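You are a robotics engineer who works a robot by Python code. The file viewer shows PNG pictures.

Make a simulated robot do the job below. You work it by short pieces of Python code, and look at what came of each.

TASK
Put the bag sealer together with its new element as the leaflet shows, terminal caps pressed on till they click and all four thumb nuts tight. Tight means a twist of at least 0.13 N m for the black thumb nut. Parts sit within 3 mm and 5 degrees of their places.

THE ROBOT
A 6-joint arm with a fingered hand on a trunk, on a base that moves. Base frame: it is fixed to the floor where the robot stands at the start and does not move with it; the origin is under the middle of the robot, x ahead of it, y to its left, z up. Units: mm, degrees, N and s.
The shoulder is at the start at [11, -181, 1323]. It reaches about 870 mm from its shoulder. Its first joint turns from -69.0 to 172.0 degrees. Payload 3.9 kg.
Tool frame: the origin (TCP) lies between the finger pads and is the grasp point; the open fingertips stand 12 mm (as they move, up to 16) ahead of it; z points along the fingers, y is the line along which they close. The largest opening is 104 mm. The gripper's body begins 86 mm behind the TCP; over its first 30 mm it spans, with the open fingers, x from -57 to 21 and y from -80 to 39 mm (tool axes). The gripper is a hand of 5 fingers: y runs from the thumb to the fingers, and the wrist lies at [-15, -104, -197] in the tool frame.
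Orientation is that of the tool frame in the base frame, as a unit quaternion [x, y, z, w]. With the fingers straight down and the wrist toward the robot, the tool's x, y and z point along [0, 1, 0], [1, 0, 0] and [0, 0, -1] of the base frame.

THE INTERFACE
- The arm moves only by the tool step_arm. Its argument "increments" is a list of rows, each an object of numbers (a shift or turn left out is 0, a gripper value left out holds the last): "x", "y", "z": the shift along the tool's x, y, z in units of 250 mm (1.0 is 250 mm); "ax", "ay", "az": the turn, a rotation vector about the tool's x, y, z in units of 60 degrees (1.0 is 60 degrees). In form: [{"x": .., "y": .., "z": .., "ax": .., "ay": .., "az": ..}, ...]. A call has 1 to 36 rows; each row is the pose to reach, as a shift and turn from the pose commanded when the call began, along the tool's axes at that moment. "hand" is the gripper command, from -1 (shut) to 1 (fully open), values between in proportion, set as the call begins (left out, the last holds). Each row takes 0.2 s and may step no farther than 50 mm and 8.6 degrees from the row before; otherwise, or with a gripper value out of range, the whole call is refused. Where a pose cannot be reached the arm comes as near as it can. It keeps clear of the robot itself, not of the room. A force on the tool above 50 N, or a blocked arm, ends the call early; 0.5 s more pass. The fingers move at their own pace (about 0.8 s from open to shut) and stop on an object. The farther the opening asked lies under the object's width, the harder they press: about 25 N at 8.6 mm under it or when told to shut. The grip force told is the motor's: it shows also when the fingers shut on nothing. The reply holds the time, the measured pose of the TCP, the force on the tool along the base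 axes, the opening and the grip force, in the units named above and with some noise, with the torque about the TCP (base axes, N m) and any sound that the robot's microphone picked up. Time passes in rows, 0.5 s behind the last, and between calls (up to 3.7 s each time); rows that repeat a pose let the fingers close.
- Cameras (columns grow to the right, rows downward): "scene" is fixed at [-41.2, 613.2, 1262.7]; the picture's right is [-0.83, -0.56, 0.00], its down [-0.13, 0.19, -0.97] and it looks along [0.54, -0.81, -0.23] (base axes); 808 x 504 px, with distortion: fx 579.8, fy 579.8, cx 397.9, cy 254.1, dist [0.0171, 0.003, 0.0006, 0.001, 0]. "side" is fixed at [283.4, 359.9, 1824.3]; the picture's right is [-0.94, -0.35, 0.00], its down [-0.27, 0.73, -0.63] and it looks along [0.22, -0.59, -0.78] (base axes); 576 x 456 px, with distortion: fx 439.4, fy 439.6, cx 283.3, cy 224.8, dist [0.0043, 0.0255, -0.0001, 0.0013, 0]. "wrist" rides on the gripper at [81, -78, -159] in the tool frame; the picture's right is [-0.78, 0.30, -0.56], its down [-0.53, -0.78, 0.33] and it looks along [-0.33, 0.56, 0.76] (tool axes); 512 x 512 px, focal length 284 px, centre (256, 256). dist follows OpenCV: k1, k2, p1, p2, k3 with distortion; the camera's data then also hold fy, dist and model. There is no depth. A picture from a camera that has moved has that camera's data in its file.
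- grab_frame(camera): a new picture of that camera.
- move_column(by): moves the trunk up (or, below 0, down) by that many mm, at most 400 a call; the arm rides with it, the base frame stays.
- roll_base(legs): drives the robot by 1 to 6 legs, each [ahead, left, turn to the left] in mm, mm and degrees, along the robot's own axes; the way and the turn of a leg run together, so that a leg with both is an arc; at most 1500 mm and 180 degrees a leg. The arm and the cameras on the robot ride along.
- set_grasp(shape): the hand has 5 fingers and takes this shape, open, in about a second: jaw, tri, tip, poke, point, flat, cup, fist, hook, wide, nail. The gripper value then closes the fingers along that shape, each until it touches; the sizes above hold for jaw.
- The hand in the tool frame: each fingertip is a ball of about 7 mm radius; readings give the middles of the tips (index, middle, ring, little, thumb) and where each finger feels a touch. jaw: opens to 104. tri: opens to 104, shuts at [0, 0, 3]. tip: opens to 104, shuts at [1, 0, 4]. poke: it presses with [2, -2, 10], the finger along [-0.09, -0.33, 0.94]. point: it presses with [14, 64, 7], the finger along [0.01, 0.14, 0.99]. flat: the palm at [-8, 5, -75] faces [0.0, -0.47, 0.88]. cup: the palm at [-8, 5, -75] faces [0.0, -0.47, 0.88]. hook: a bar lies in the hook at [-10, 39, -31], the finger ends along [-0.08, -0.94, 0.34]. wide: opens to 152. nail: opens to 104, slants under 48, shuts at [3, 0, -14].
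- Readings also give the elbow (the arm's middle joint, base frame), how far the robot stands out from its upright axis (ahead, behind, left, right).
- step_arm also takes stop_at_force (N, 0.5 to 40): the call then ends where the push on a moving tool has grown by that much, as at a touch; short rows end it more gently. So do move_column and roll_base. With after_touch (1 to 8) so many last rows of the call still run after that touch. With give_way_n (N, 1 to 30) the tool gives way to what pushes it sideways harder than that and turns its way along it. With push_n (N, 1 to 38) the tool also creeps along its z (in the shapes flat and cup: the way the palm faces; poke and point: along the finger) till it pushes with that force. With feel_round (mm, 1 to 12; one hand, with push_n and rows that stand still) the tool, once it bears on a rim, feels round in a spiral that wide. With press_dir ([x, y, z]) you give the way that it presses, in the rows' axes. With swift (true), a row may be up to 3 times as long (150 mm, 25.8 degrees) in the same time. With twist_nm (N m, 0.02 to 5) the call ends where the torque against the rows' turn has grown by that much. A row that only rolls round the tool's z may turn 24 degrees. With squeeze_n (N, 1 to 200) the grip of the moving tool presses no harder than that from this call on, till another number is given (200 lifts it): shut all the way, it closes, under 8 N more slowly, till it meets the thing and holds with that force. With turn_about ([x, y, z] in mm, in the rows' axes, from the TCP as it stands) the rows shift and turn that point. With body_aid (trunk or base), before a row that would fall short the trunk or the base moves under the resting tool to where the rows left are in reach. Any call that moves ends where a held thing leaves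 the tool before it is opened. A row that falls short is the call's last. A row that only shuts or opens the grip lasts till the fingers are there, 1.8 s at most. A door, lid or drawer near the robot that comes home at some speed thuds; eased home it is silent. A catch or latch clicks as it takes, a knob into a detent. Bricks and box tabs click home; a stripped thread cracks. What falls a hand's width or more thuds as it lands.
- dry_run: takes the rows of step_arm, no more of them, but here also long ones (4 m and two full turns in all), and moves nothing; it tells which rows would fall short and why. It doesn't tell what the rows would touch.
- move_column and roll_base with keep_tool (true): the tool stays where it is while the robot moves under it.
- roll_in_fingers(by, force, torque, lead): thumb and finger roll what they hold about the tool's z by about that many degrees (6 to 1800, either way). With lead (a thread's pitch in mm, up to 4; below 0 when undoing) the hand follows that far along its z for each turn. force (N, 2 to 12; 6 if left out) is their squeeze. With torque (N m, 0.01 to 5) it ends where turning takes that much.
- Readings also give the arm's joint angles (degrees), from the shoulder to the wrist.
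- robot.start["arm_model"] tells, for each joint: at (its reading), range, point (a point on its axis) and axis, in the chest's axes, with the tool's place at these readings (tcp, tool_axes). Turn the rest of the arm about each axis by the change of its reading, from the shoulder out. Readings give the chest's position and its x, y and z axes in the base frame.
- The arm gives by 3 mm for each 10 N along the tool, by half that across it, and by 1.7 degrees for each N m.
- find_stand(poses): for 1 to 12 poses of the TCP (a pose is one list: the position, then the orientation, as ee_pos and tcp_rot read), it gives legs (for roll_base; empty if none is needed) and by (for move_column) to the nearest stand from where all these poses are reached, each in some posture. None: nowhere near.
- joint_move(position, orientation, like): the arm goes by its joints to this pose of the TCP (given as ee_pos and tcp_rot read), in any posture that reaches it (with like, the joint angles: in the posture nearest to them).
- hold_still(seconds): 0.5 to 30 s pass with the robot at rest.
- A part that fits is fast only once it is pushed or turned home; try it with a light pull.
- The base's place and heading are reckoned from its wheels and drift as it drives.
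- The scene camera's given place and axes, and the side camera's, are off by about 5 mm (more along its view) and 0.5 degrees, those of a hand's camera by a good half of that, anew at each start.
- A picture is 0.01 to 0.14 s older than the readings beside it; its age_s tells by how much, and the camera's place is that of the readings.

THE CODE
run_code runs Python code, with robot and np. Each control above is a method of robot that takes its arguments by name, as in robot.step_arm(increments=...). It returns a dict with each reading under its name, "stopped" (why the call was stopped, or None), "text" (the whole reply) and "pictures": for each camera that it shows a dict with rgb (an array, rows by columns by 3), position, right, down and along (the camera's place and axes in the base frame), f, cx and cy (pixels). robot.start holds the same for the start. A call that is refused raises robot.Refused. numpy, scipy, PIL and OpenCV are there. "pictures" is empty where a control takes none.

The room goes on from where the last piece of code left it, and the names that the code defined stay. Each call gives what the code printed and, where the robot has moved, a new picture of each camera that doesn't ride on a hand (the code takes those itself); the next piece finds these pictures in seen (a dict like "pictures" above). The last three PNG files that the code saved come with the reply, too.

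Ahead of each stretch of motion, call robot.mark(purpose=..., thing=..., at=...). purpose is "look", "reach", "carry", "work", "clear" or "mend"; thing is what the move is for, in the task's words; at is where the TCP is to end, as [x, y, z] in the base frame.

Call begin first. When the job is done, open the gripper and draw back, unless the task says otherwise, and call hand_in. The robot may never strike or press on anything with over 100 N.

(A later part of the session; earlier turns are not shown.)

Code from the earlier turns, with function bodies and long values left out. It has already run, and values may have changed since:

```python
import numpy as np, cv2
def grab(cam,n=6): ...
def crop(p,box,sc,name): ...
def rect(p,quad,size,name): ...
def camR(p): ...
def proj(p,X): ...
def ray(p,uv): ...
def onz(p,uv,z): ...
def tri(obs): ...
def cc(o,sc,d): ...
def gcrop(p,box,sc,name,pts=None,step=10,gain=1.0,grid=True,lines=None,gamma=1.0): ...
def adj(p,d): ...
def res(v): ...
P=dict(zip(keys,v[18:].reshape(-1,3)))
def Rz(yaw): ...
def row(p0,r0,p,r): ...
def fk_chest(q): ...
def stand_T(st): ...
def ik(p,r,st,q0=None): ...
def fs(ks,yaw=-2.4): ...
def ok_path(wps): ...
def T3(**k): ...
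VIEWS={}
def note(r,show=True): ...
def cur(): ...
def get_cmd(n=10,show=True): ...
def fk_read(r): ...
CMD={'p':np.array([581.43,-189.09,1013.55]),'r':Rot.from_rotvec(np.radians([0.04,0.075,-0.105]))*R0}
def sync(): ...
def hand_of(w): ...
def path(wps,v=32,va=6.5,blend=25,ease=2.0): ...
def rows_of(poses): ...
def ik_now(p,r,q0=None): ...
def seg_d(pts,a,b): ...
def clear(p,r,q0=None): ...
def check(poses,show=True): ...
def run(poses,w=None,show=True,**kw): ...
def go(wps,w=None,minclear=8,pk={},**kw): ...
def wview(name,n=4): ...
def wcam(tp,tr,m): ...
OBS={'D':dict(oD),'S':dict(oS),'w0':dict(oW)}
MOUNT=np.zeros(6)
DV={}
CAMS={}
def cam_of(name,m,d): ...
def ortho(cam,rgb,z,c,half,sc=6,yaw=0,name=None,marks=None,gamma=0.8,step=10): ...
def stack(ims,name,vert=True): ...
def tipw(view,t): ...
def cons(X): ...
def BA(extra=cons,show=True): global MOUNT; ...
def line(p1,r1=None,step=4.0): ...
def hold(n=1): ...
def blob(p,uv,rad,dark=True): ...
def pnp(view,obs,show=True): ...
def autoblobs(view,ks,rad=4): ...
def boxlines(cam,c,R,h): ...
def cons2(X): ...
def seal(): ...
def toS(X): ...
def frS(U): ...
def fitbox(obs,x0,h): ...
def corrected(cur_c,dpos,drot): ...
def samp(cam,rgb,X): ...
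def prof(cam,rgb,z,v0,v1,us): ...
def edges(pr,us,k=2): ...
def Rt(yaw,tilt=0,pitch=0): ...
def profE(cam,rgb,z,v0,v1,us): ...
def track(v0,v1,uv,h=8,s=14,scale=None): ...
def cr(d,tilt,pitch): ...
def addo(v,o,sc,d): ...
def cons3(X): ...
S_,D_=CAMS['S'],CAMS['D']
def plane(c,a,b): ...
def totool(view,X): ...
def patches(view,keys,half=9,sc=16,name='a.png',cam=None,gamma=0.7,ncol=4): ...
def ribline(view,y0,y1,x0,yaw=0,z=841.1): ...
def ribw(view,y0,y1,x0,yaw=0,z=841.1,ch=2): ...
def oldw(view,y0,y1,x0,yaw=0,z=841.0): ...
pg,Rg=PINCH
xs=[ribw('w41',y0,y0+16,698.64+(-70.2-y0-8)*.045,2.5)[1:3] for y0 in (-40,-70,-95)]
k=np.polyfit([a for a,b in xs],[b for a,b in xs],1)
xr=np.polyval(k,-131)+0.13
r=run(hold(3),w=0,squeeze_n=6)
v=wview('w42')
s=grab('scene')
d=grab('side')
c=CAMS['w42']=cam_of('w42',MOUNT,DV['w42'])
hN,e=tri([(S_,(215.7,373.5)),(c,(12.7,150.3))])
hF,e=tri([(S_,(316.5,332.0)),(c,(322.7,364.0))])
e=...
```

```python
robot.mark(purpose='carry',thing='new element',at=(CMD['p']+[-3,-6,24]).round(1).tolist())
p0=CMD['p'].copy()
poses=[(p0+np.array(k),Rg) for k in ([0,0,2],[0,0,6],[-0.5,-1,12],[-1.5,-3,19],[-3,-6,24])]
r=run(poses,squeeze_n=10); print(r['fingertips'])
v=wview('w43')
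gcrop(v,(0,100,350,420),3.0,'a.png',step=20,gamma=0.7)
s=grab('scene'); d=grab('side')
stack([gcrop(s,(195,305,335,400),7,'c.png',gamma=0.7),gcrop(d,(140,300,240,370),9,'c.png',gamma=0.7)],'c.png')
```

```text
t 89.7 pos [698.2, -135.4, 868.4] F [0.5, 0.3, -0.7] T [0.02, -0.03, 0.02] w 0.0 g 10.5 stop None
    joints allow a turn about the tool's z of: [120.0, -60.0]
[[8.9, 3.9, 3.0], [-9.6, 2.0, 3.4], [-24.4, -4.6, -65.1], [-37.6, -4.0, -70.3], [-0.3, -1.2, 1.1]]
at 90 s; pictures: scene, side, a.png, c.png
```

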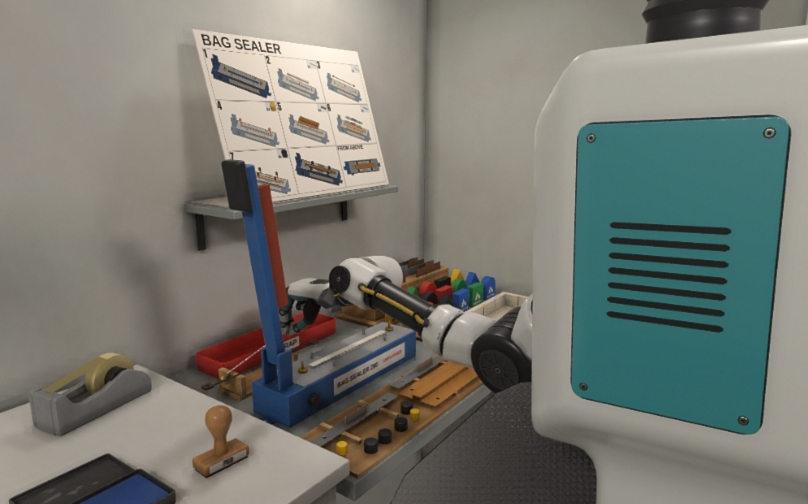

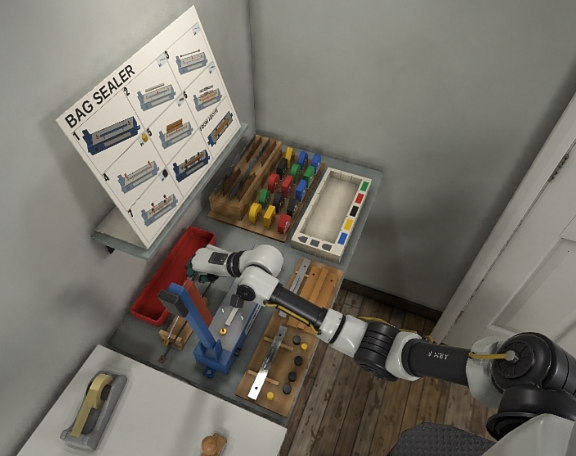

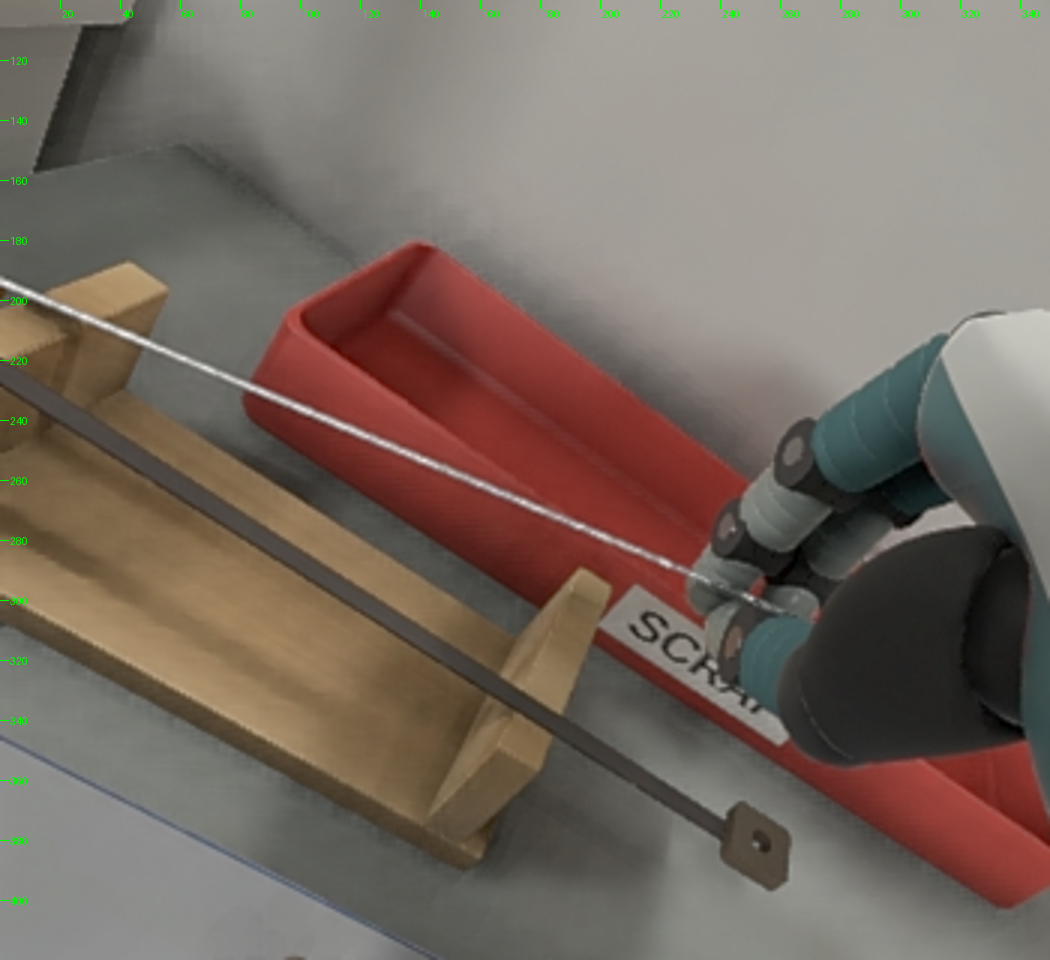

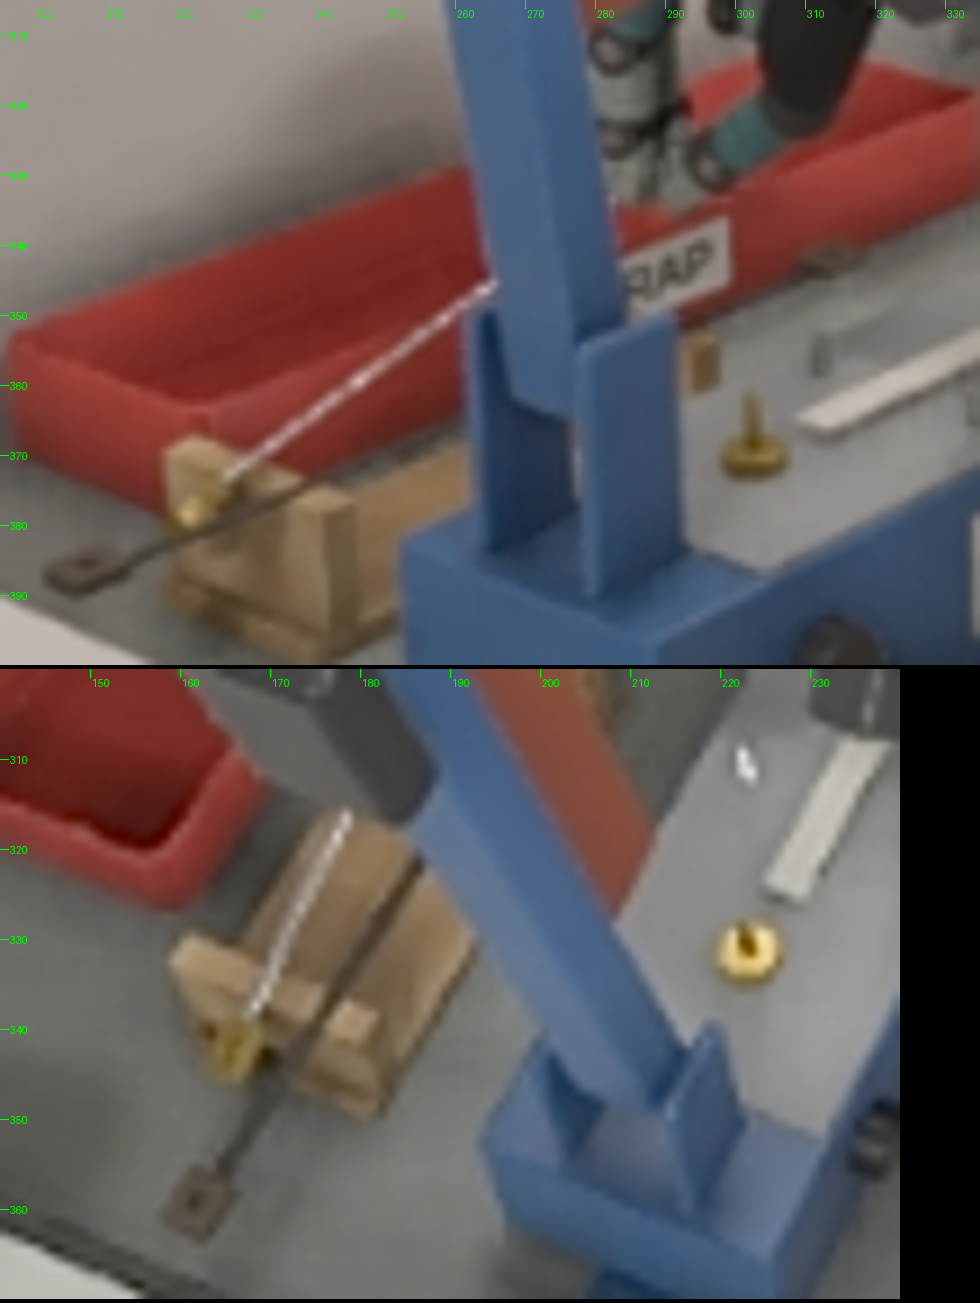

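```python
hN,e=tri([(S_,(222.2,377.3)),(D_,(166.2,342.4))]); print(hN,e)
c=cam_of('w43',MOUNT,DV['w41']); DV['w43']=DV['w41'].copy(); CAMS['w43']=c
n1=plane(c,(0,194.3),(225,289)); n2=plane(S_,(226.5,372.5),(265,345.5))
A=np.array([n1,n2,[0,1,0]]); 
for y in (-135,-60,12):
    q=np.linalg.solve(A,[n1@c['position'],n2@S_['position'],y]); print(q.round(1),totool('w43',q).round(1))
Rn=Rt(3.0,0,-8); off=np.array([-0.3,-0.6,0.0])
pn=np.array([701.5,-131,843.1])-Rn.apply([0,-0.8,3.7])-off; print(pn)
ps=path([(pn,Rn)],v=7,va=4); check(ps)
for p,r in ps: print((p+r.apply([0,-1,-9])).round(1),(p+r.apply([1,-18,-9.5])).round(1))
```

```text
[694.24  31.81 840.29] [[0.2, -0.0], [-0.1, 0.1]]
[ 680.5 -135.   888. ] [  3.1  -6.3 -25.9]
[651.1 -60.  894. ] [ 79.5 -26.  -43.5]
[622.9  12.  899.8] [152.7 -45.  -60.4]
[ 702.08 -130.39  846.88]
7 rows {'lever': ('cam', 27), 'shelf': ('hand', 89)} q [ 49.  12.   0.  52.  18. -55. -13.] elbow [ 278.  -47. 1018.] every row is in reach
[ 694.  -136.5  874.3] [ 678.4 -136.3  867.3]
[ 694.9 -135.5  871.2] [ 679.  -135.4  865. ]
[ 696.2 -134.2  867.2] [ 679.9 -134.1  862.1]
[ 697.4 -132.9  863.2] [ 680.9 -132.8  859.2]
[ 698.7 -131.6  859.1] [ 681.9 -131.5  856.3]
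[ 699.5 -130.8  856.6] [ 682.6 -130.7  854.5]
[ 699.8 -130.5  855.6] [ 682.9 -130.4  853.8]
at 90 s; pictures: scene, side
```

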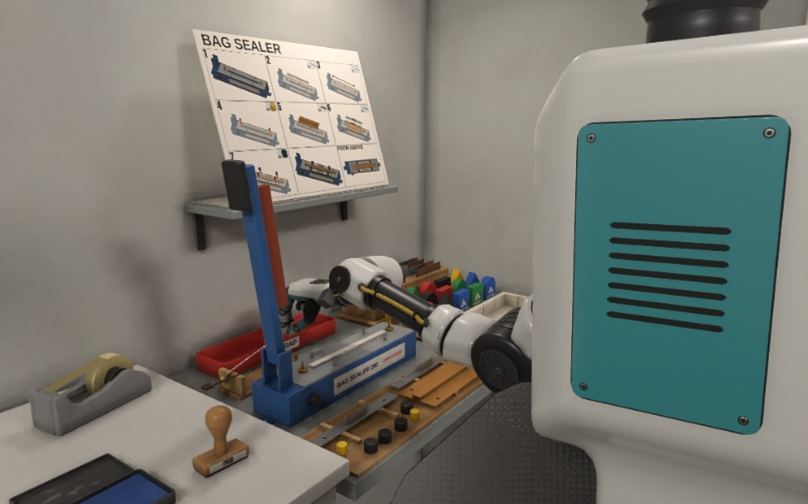

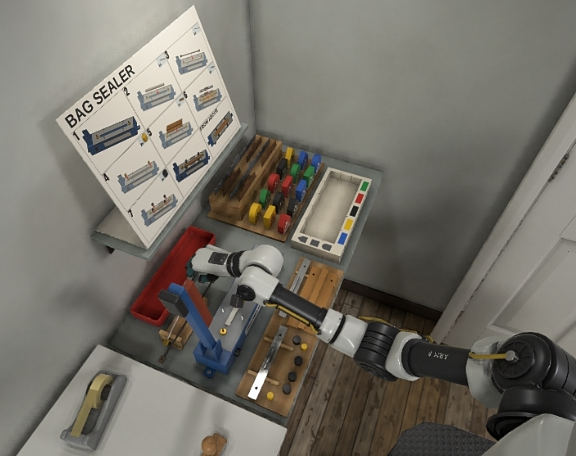

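```python
robot.mark(purpose='mend',thing='new element',at=pn.round(1).tolist())
r=run(ps); print(r['fingertips'])
v=wview('w44')
gcrop(v,(0,60,350,420),2.8,'b.png',step=20,gamma=0.7)
org=patches('w44',['rNB1','rNB2','rFB1','rFB2','rFF1','rFF2','sNB','oFh'])
s=grab('scene'); d=grab('side')
stack([gcrop(s,(195,305,335,400),7,'c.png',gamma=0.7),gcrop(d,(140,300,240,370),9,'c.png',gamma=0.7)],'c.png')
```

```text
t 91.7 pos [702.7, -129.6, 848.0] F [-0.5, -0.6, 0.1] T [-0.02, -0.02, 0.0] w 0.0 g 9.7 stop None
    joints allow a turn about the tool's z of: [70.0, -30.0]
[[8.8, 3.6, 4.3], [-9.0, 1.3, 3.6], [-24.4, -4.6, -65.1], [-37.6, -4.0, -70.3], [0.4, -0.9, 2.5]]
at 92 s; pictures: scene, side, b.png, a.png, c.png
```

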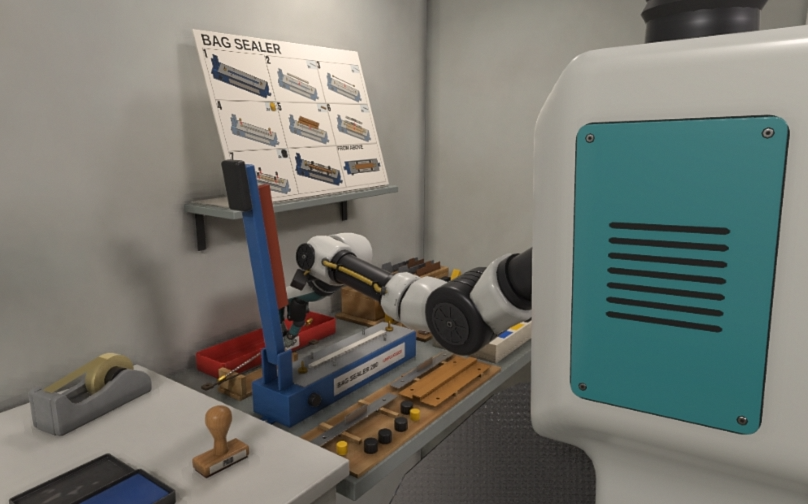

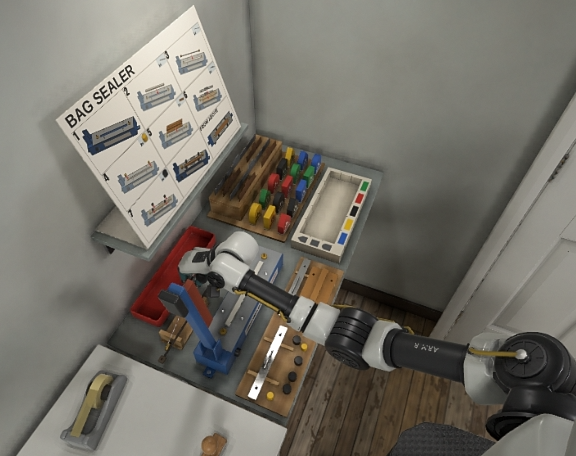

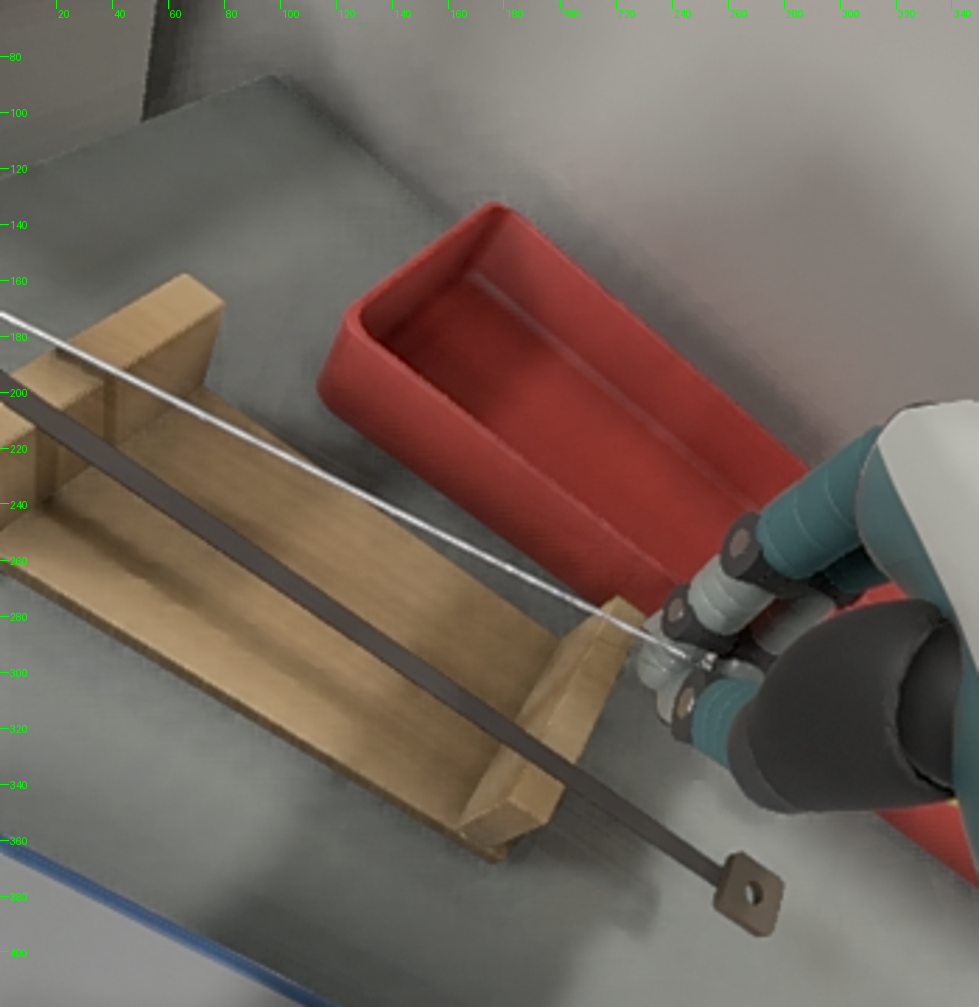

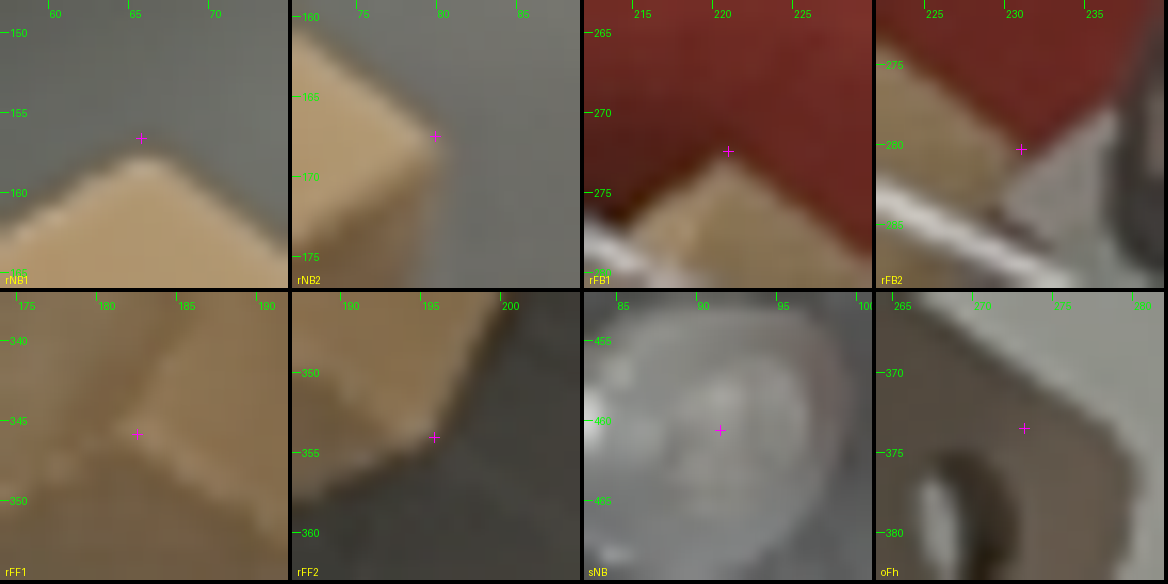

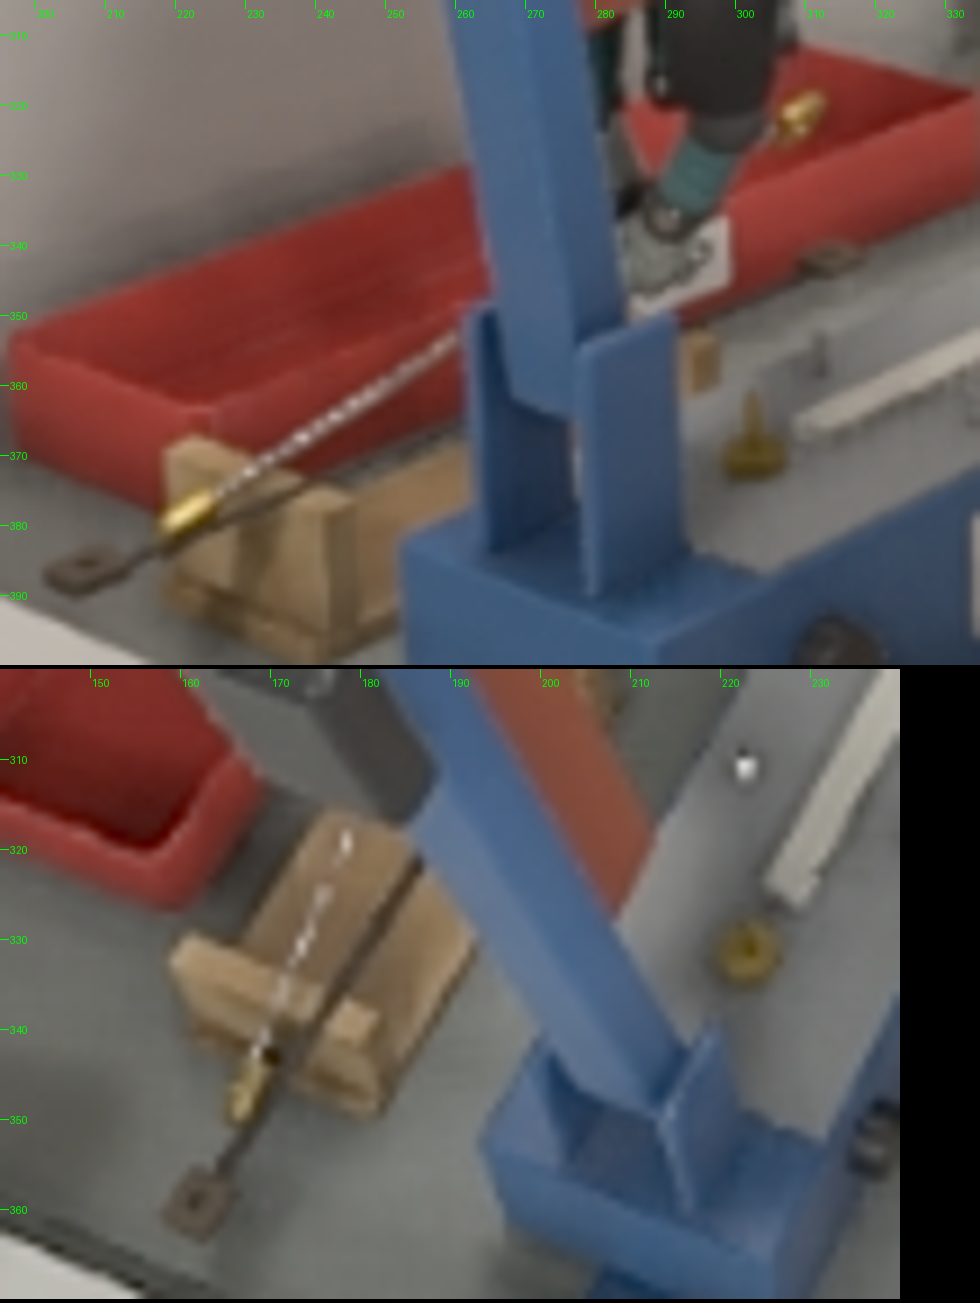

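```python
c41=CAMS['w41']; h=blob(VIEWS['w41'],(285.2,370.3),3.5); h40=blob(VIEWS['w40'],(274.2,370.4),3.5)
print(onz(c41,h,843.9),onz(CAMS['w40'],h40,843.9))
P['oFh']=onz(CAMS['w40'],h40,843.9)
OBS['w44']=dict(rNB1=np.array([66.2,157.2]),rNB2=np.array([80.4,168.1]),rFB1=np.array([221.0,272.6]),rFB2=np.array([231.2,280.7]),rFF1=np.array([181.6,346.0]),rFF2=np.array([195.8,354.3]),oFh=np.array([269.6,378.8]))
c=pnp('w44',OBS['w44'])
print('support top in tool',totool('w44',[701.5,-131,840.6]).round(2))
hN,e=tri([(S_,(221.8,378.5)),(D_,(167.6,346.8))]); print(hN,e)
n1=plane(c,(0,172),(225,285.7))
for y in (12,-107,-131):
    for z in (843,853): 
        x=(n1@c['position']-n1[1]*y-n1[2]*z)/n1[0]; print(y,z,round(x,1),totool('w44',[x,y,z]).round(1))
gcrop(VIEWS['w44'],(215,265,295,335),12,'b.png',gamma=0.6,step=5)
gcrop(VIEWS['w44'],(0,330,200,512),5,'c.png',gamma=0.7,step=10,pts=proj(c,[P['sNB'],P['sNB']-[0,0,10]]))
```

```text
[ 667.07 -164.73  843.9 ] [ 667.94 -164.7   843.9 ]
w44 [0.14 0.08 0.46 0.01 0.05 0.16] {'rNB1': [0.1, -0.1], 'rNB2': [-0.1, -0.1], 'rFB1': [-0.2, 0.3], 'rFB2': [-0.3, 0.1], 'rFF1': [0.5, 0.2], 'rFF2': [-0.4, 0.0], 'oFh': [1.1, -0.8]}
support top in tool [-0.66 -1.68  6.57]
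[683.61  41.51 844.72] [[-0.0, 0.0], [0.0, -0.0]]
12 843 690.5 [142.7  -4.4   3.8]
12 853 683.8 [143.1  -9.6  -7. ]
-107 843 708.6 [22.9  7.   5.4]
-107 853 701.9 [23.3  1.8 -5.5]
-131 843 712.3 [-1.3  9.3  5.7]
-131 853 705.6 [-0.9  4.1 -5.1]
at 92 s; pictures: b.png, c.png
```

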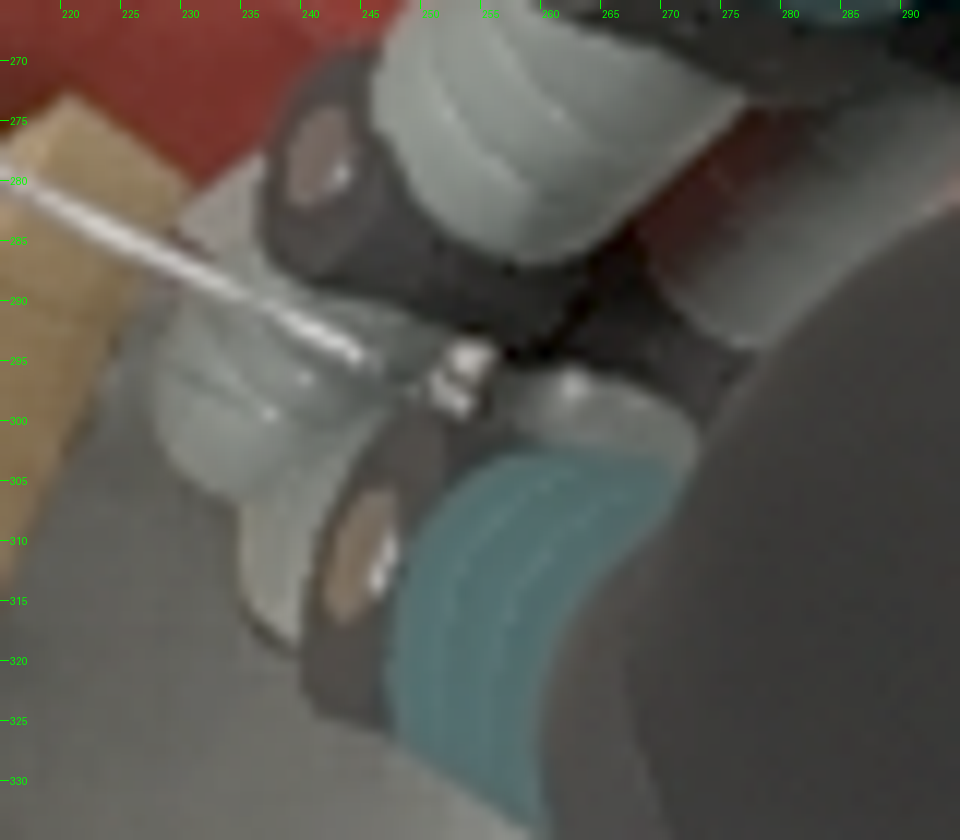

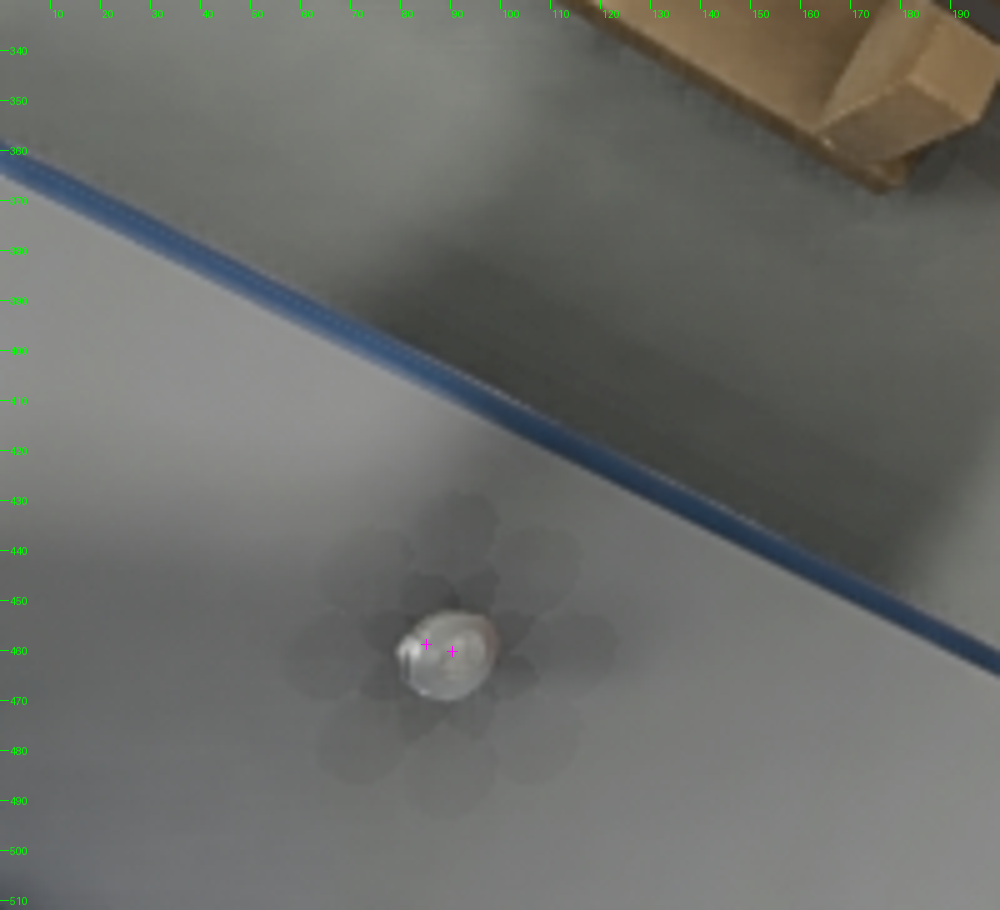

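```python
robot.mark(purpose='mend',thing='new element',at=CMD['p'].round(1).tolist())
r=run(hold(2),w=3.05); print(r['fingertips'])
v=wview('w45')
gcrop(v,(0,60,350,420),2.8,'a.png',step=20,gamma=0.7)
gcrop(v,(205,260,295,340),12,'b.png',gamma=0.6,step=5)
s=grab('scene'); d=grab('side')
stack([gcrop(s,(195,305,335,400),7,'c.png',gamma=0.7),gcrop(d,(140,300,240,370),9,'c.png',gamma=0.7)],'c.png')
```

```text
t 92.7 pos [702.8, -129.6, 847.8] F [-0.4, -0.7, 0.1] T [-0.01, 0.01, 0.01] w 3.3 g 0.0 stop None
    mean force: [-0.09, -0.04, 0.05]
    joints allow a turn about the tool's z of: [70.0, -30.0]
[[9.6, 7.8, 4.5], [-9.2, 8.2, 4.2], [-25.4, -6.9, -55.6], [-35.3, -7.9, -61.7], [0.0, -9.1, 3.3]]
at 93 s; pictures: scene, side, a.png, b.png, c.png
```

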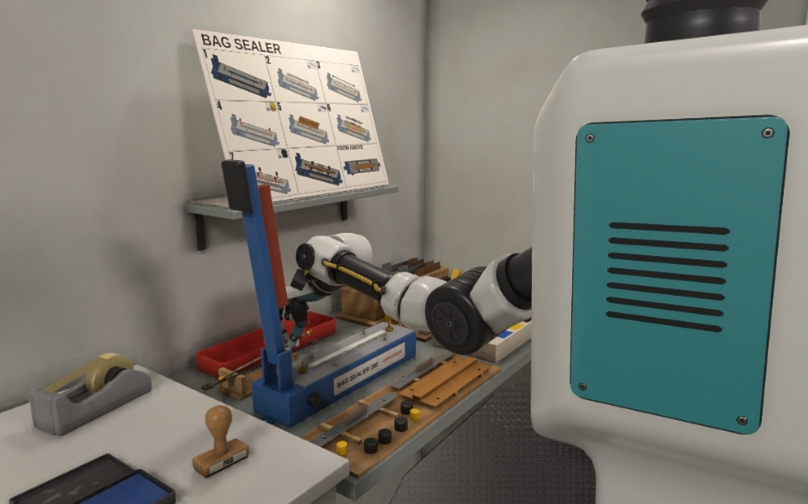

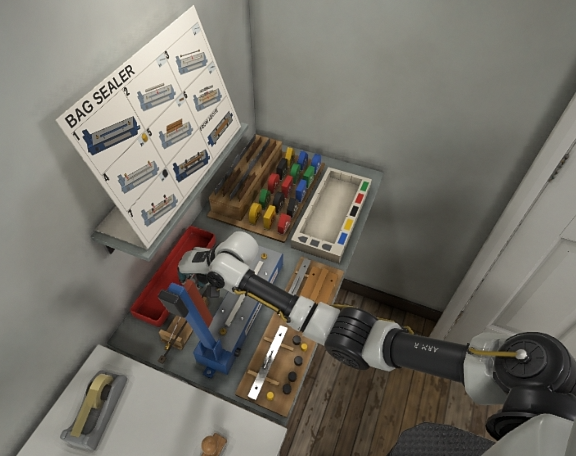

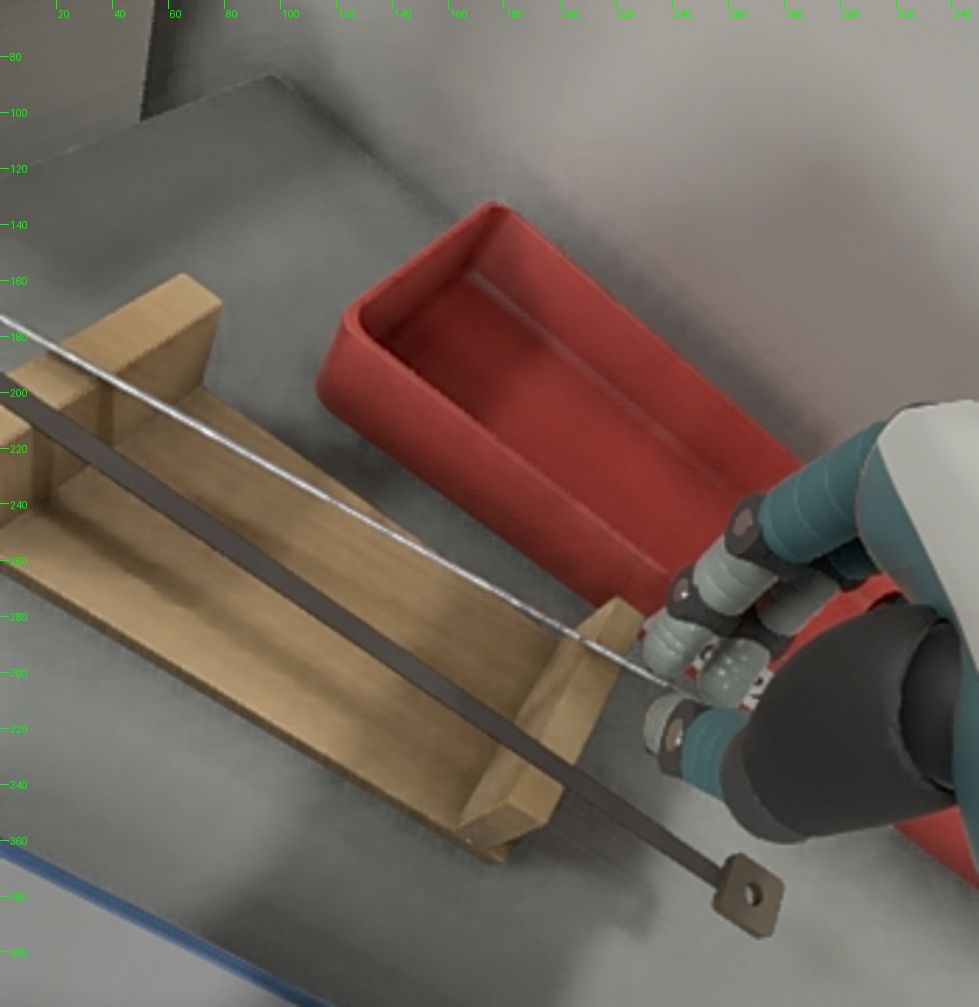

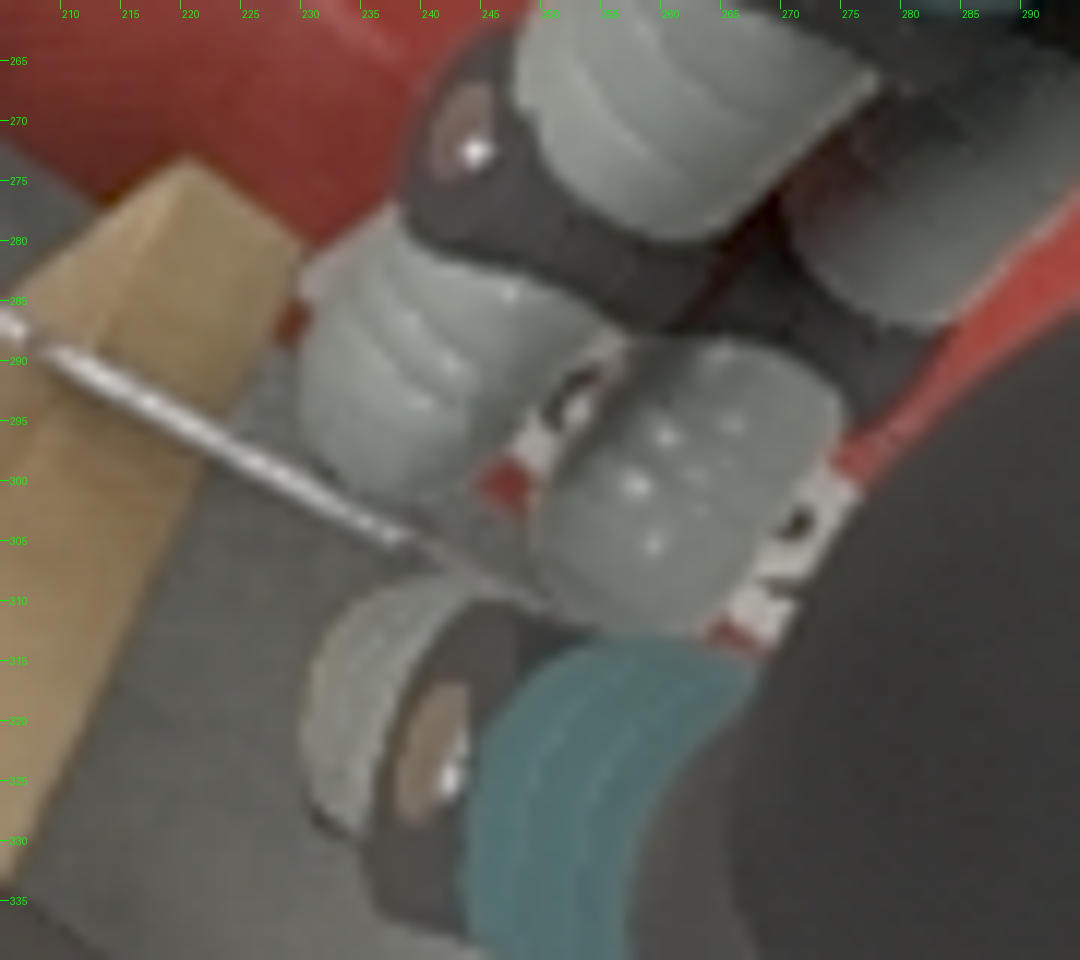

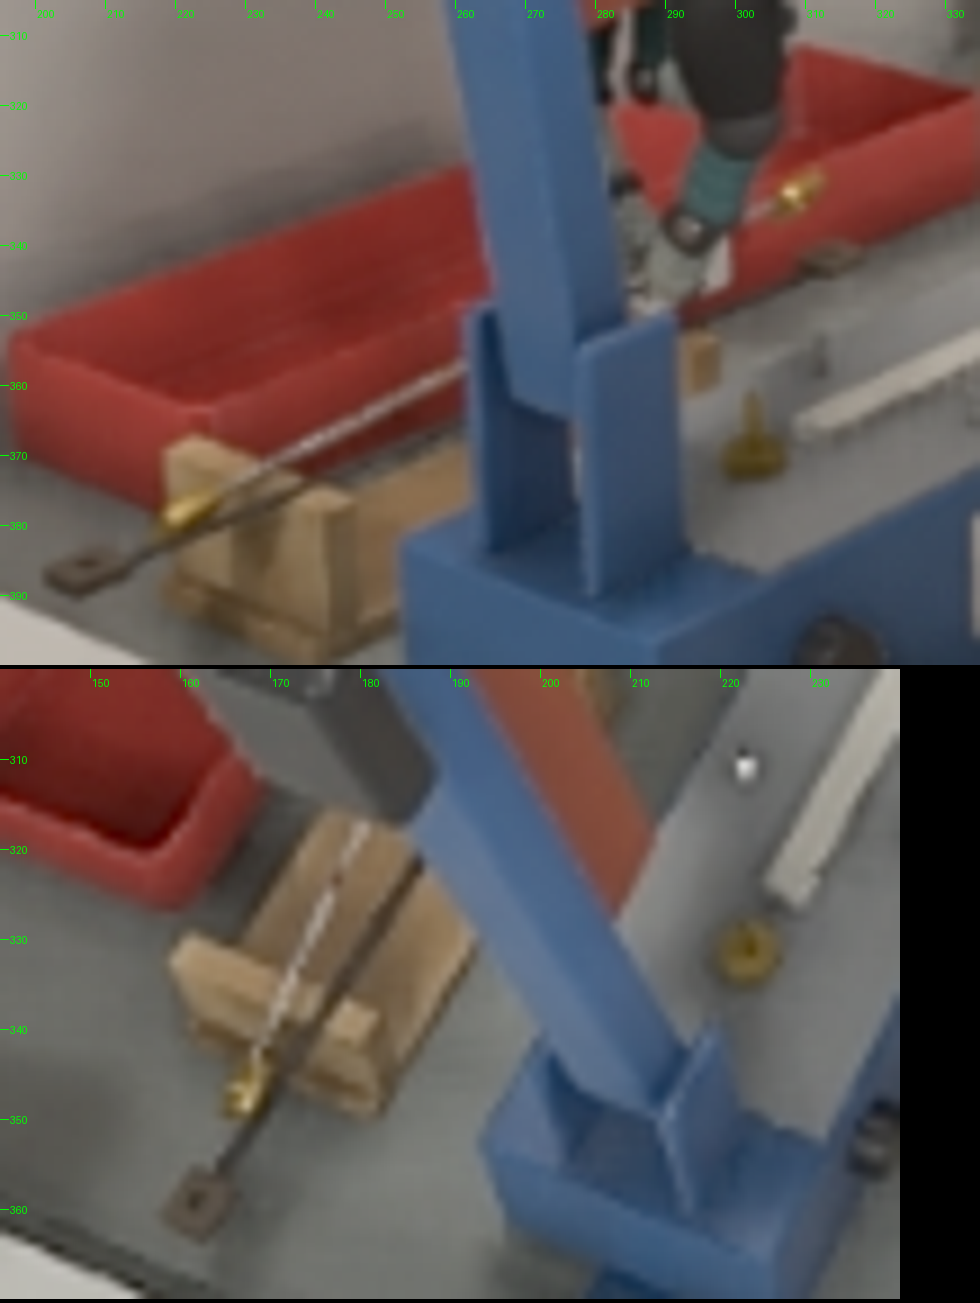

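```python
DV['w45']=DV['w44'].copy(); c=CAMS['w45']=cam_of('w45',MOUNT,DV['w45'])
n1=plane(c,(0,173.4),(225,297.4))
for y in (12,-107,-131):
    for z in (843,844.8,847): 
        x=(n1@c['position']-n1[1]*y-n1[2]*z)/n1[0]; print(y,z,round(x,1),totool('w45',[x,y,z]).round(1))
hN,e=tri([(S_,(221.8,378.2)),(D_,(167.6,346.8))]); print(hN,e)
d_=ray(S_,(308.5,332.3)); ts=np.linspace(900,1300,4001); X=S_['position']+ts[:,None]*d_; i=np.argmin(abs(np.linalg.norm(X-hN,axis=1)-236)+(X[:,1]>-100)*100); print(X[i], n1@(X[i]-c['position']))
j=np.argmin(abs((X-c['position'])@n1)); print(X[j])
for z in (842,843,844,846): print(z,onz(S_,(308.5,332.3),z))
```

```text
12 843 689.0 [142.8  -5.9   3.6]
12 844.8 687.8 [142.9  -6.8   1.7]
12 847 686.4 [143.   -7.9  -0.7]
-107 843 700.4 [23.4 -1.1  4.2]
-107 844.8 699.3 [23.4 -2.   2.3]
-107 847 697.9 [23.5 -3.1 -0.1]
-131 843 702.7 [-0.7 -0.2  4.4]
-131 844.8 701.5 [-0.7 -1.   2.4]
-131 847 700.2 [-0.6 -2.1  0. ]
[683.32  41.72 845.41] [[-0.0, 0.0], [0.0, -0.0]]
[ 706.52 -193.16  845.6 ] 0.401209739679239
[ 707.41 -194.12  845.1 ]
842 [ 713.   -200.13  842.  ]
843 [ 711.2  -198.19  843.  ]
844 [ 709.4  -196.26  844.  ]
846 [ 705.8  -192.39  846.  ]
at 93 s; pictures: none, as the robot has not moved
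```

```python
robot.mark(purpose='reach',thing='new element',at=CMD['p'].round(1).tolist())
r=run(hold(3),w=0,squeeze_n=7); print(r['fingertips'])
v=wview('w46')
gcrop(v,(0,60,350,420),2.8,'a.png',step=20,gamma=0.7)
gcrop(v,(205,260,295,340),12,'b.png',gamma=0.6,step=5)
s=grab('scene'); d=grab('side')
stack([gcrop(s,(195,305,335,400),7,'c.png',gamma=0.7),gcrop(d,(140,300,240,370),9,'c.png',gamma=0.7)],'c.png')
```

```text
t 93.9 pos [702.7, -129.8, 847.8] F [0.7, 0.2, -0.1] T [0.02, -0.01, 0.0] w 0.1 g 6.8 stop None
    mean force: [-0.04, 0.15, 0.15]
    touch: [[9.3, 0.8, 3.2], [-8.6, -0.4, 2.0], -, -, [-0.4, 0.5, 3.2]]
    joints allow a turn about the tool's z of: [70.0, -30.0]
[[9.1, 6.4, 4.0], [-9.4, 5.2, 4.5], [-24.2, -7.9, -60.8], [-36.3, -7.1, -67.1], [0.1, -6.2, 3.7]]
at 94 s; pictures: scene, side, a.png, b.png, c.png
```

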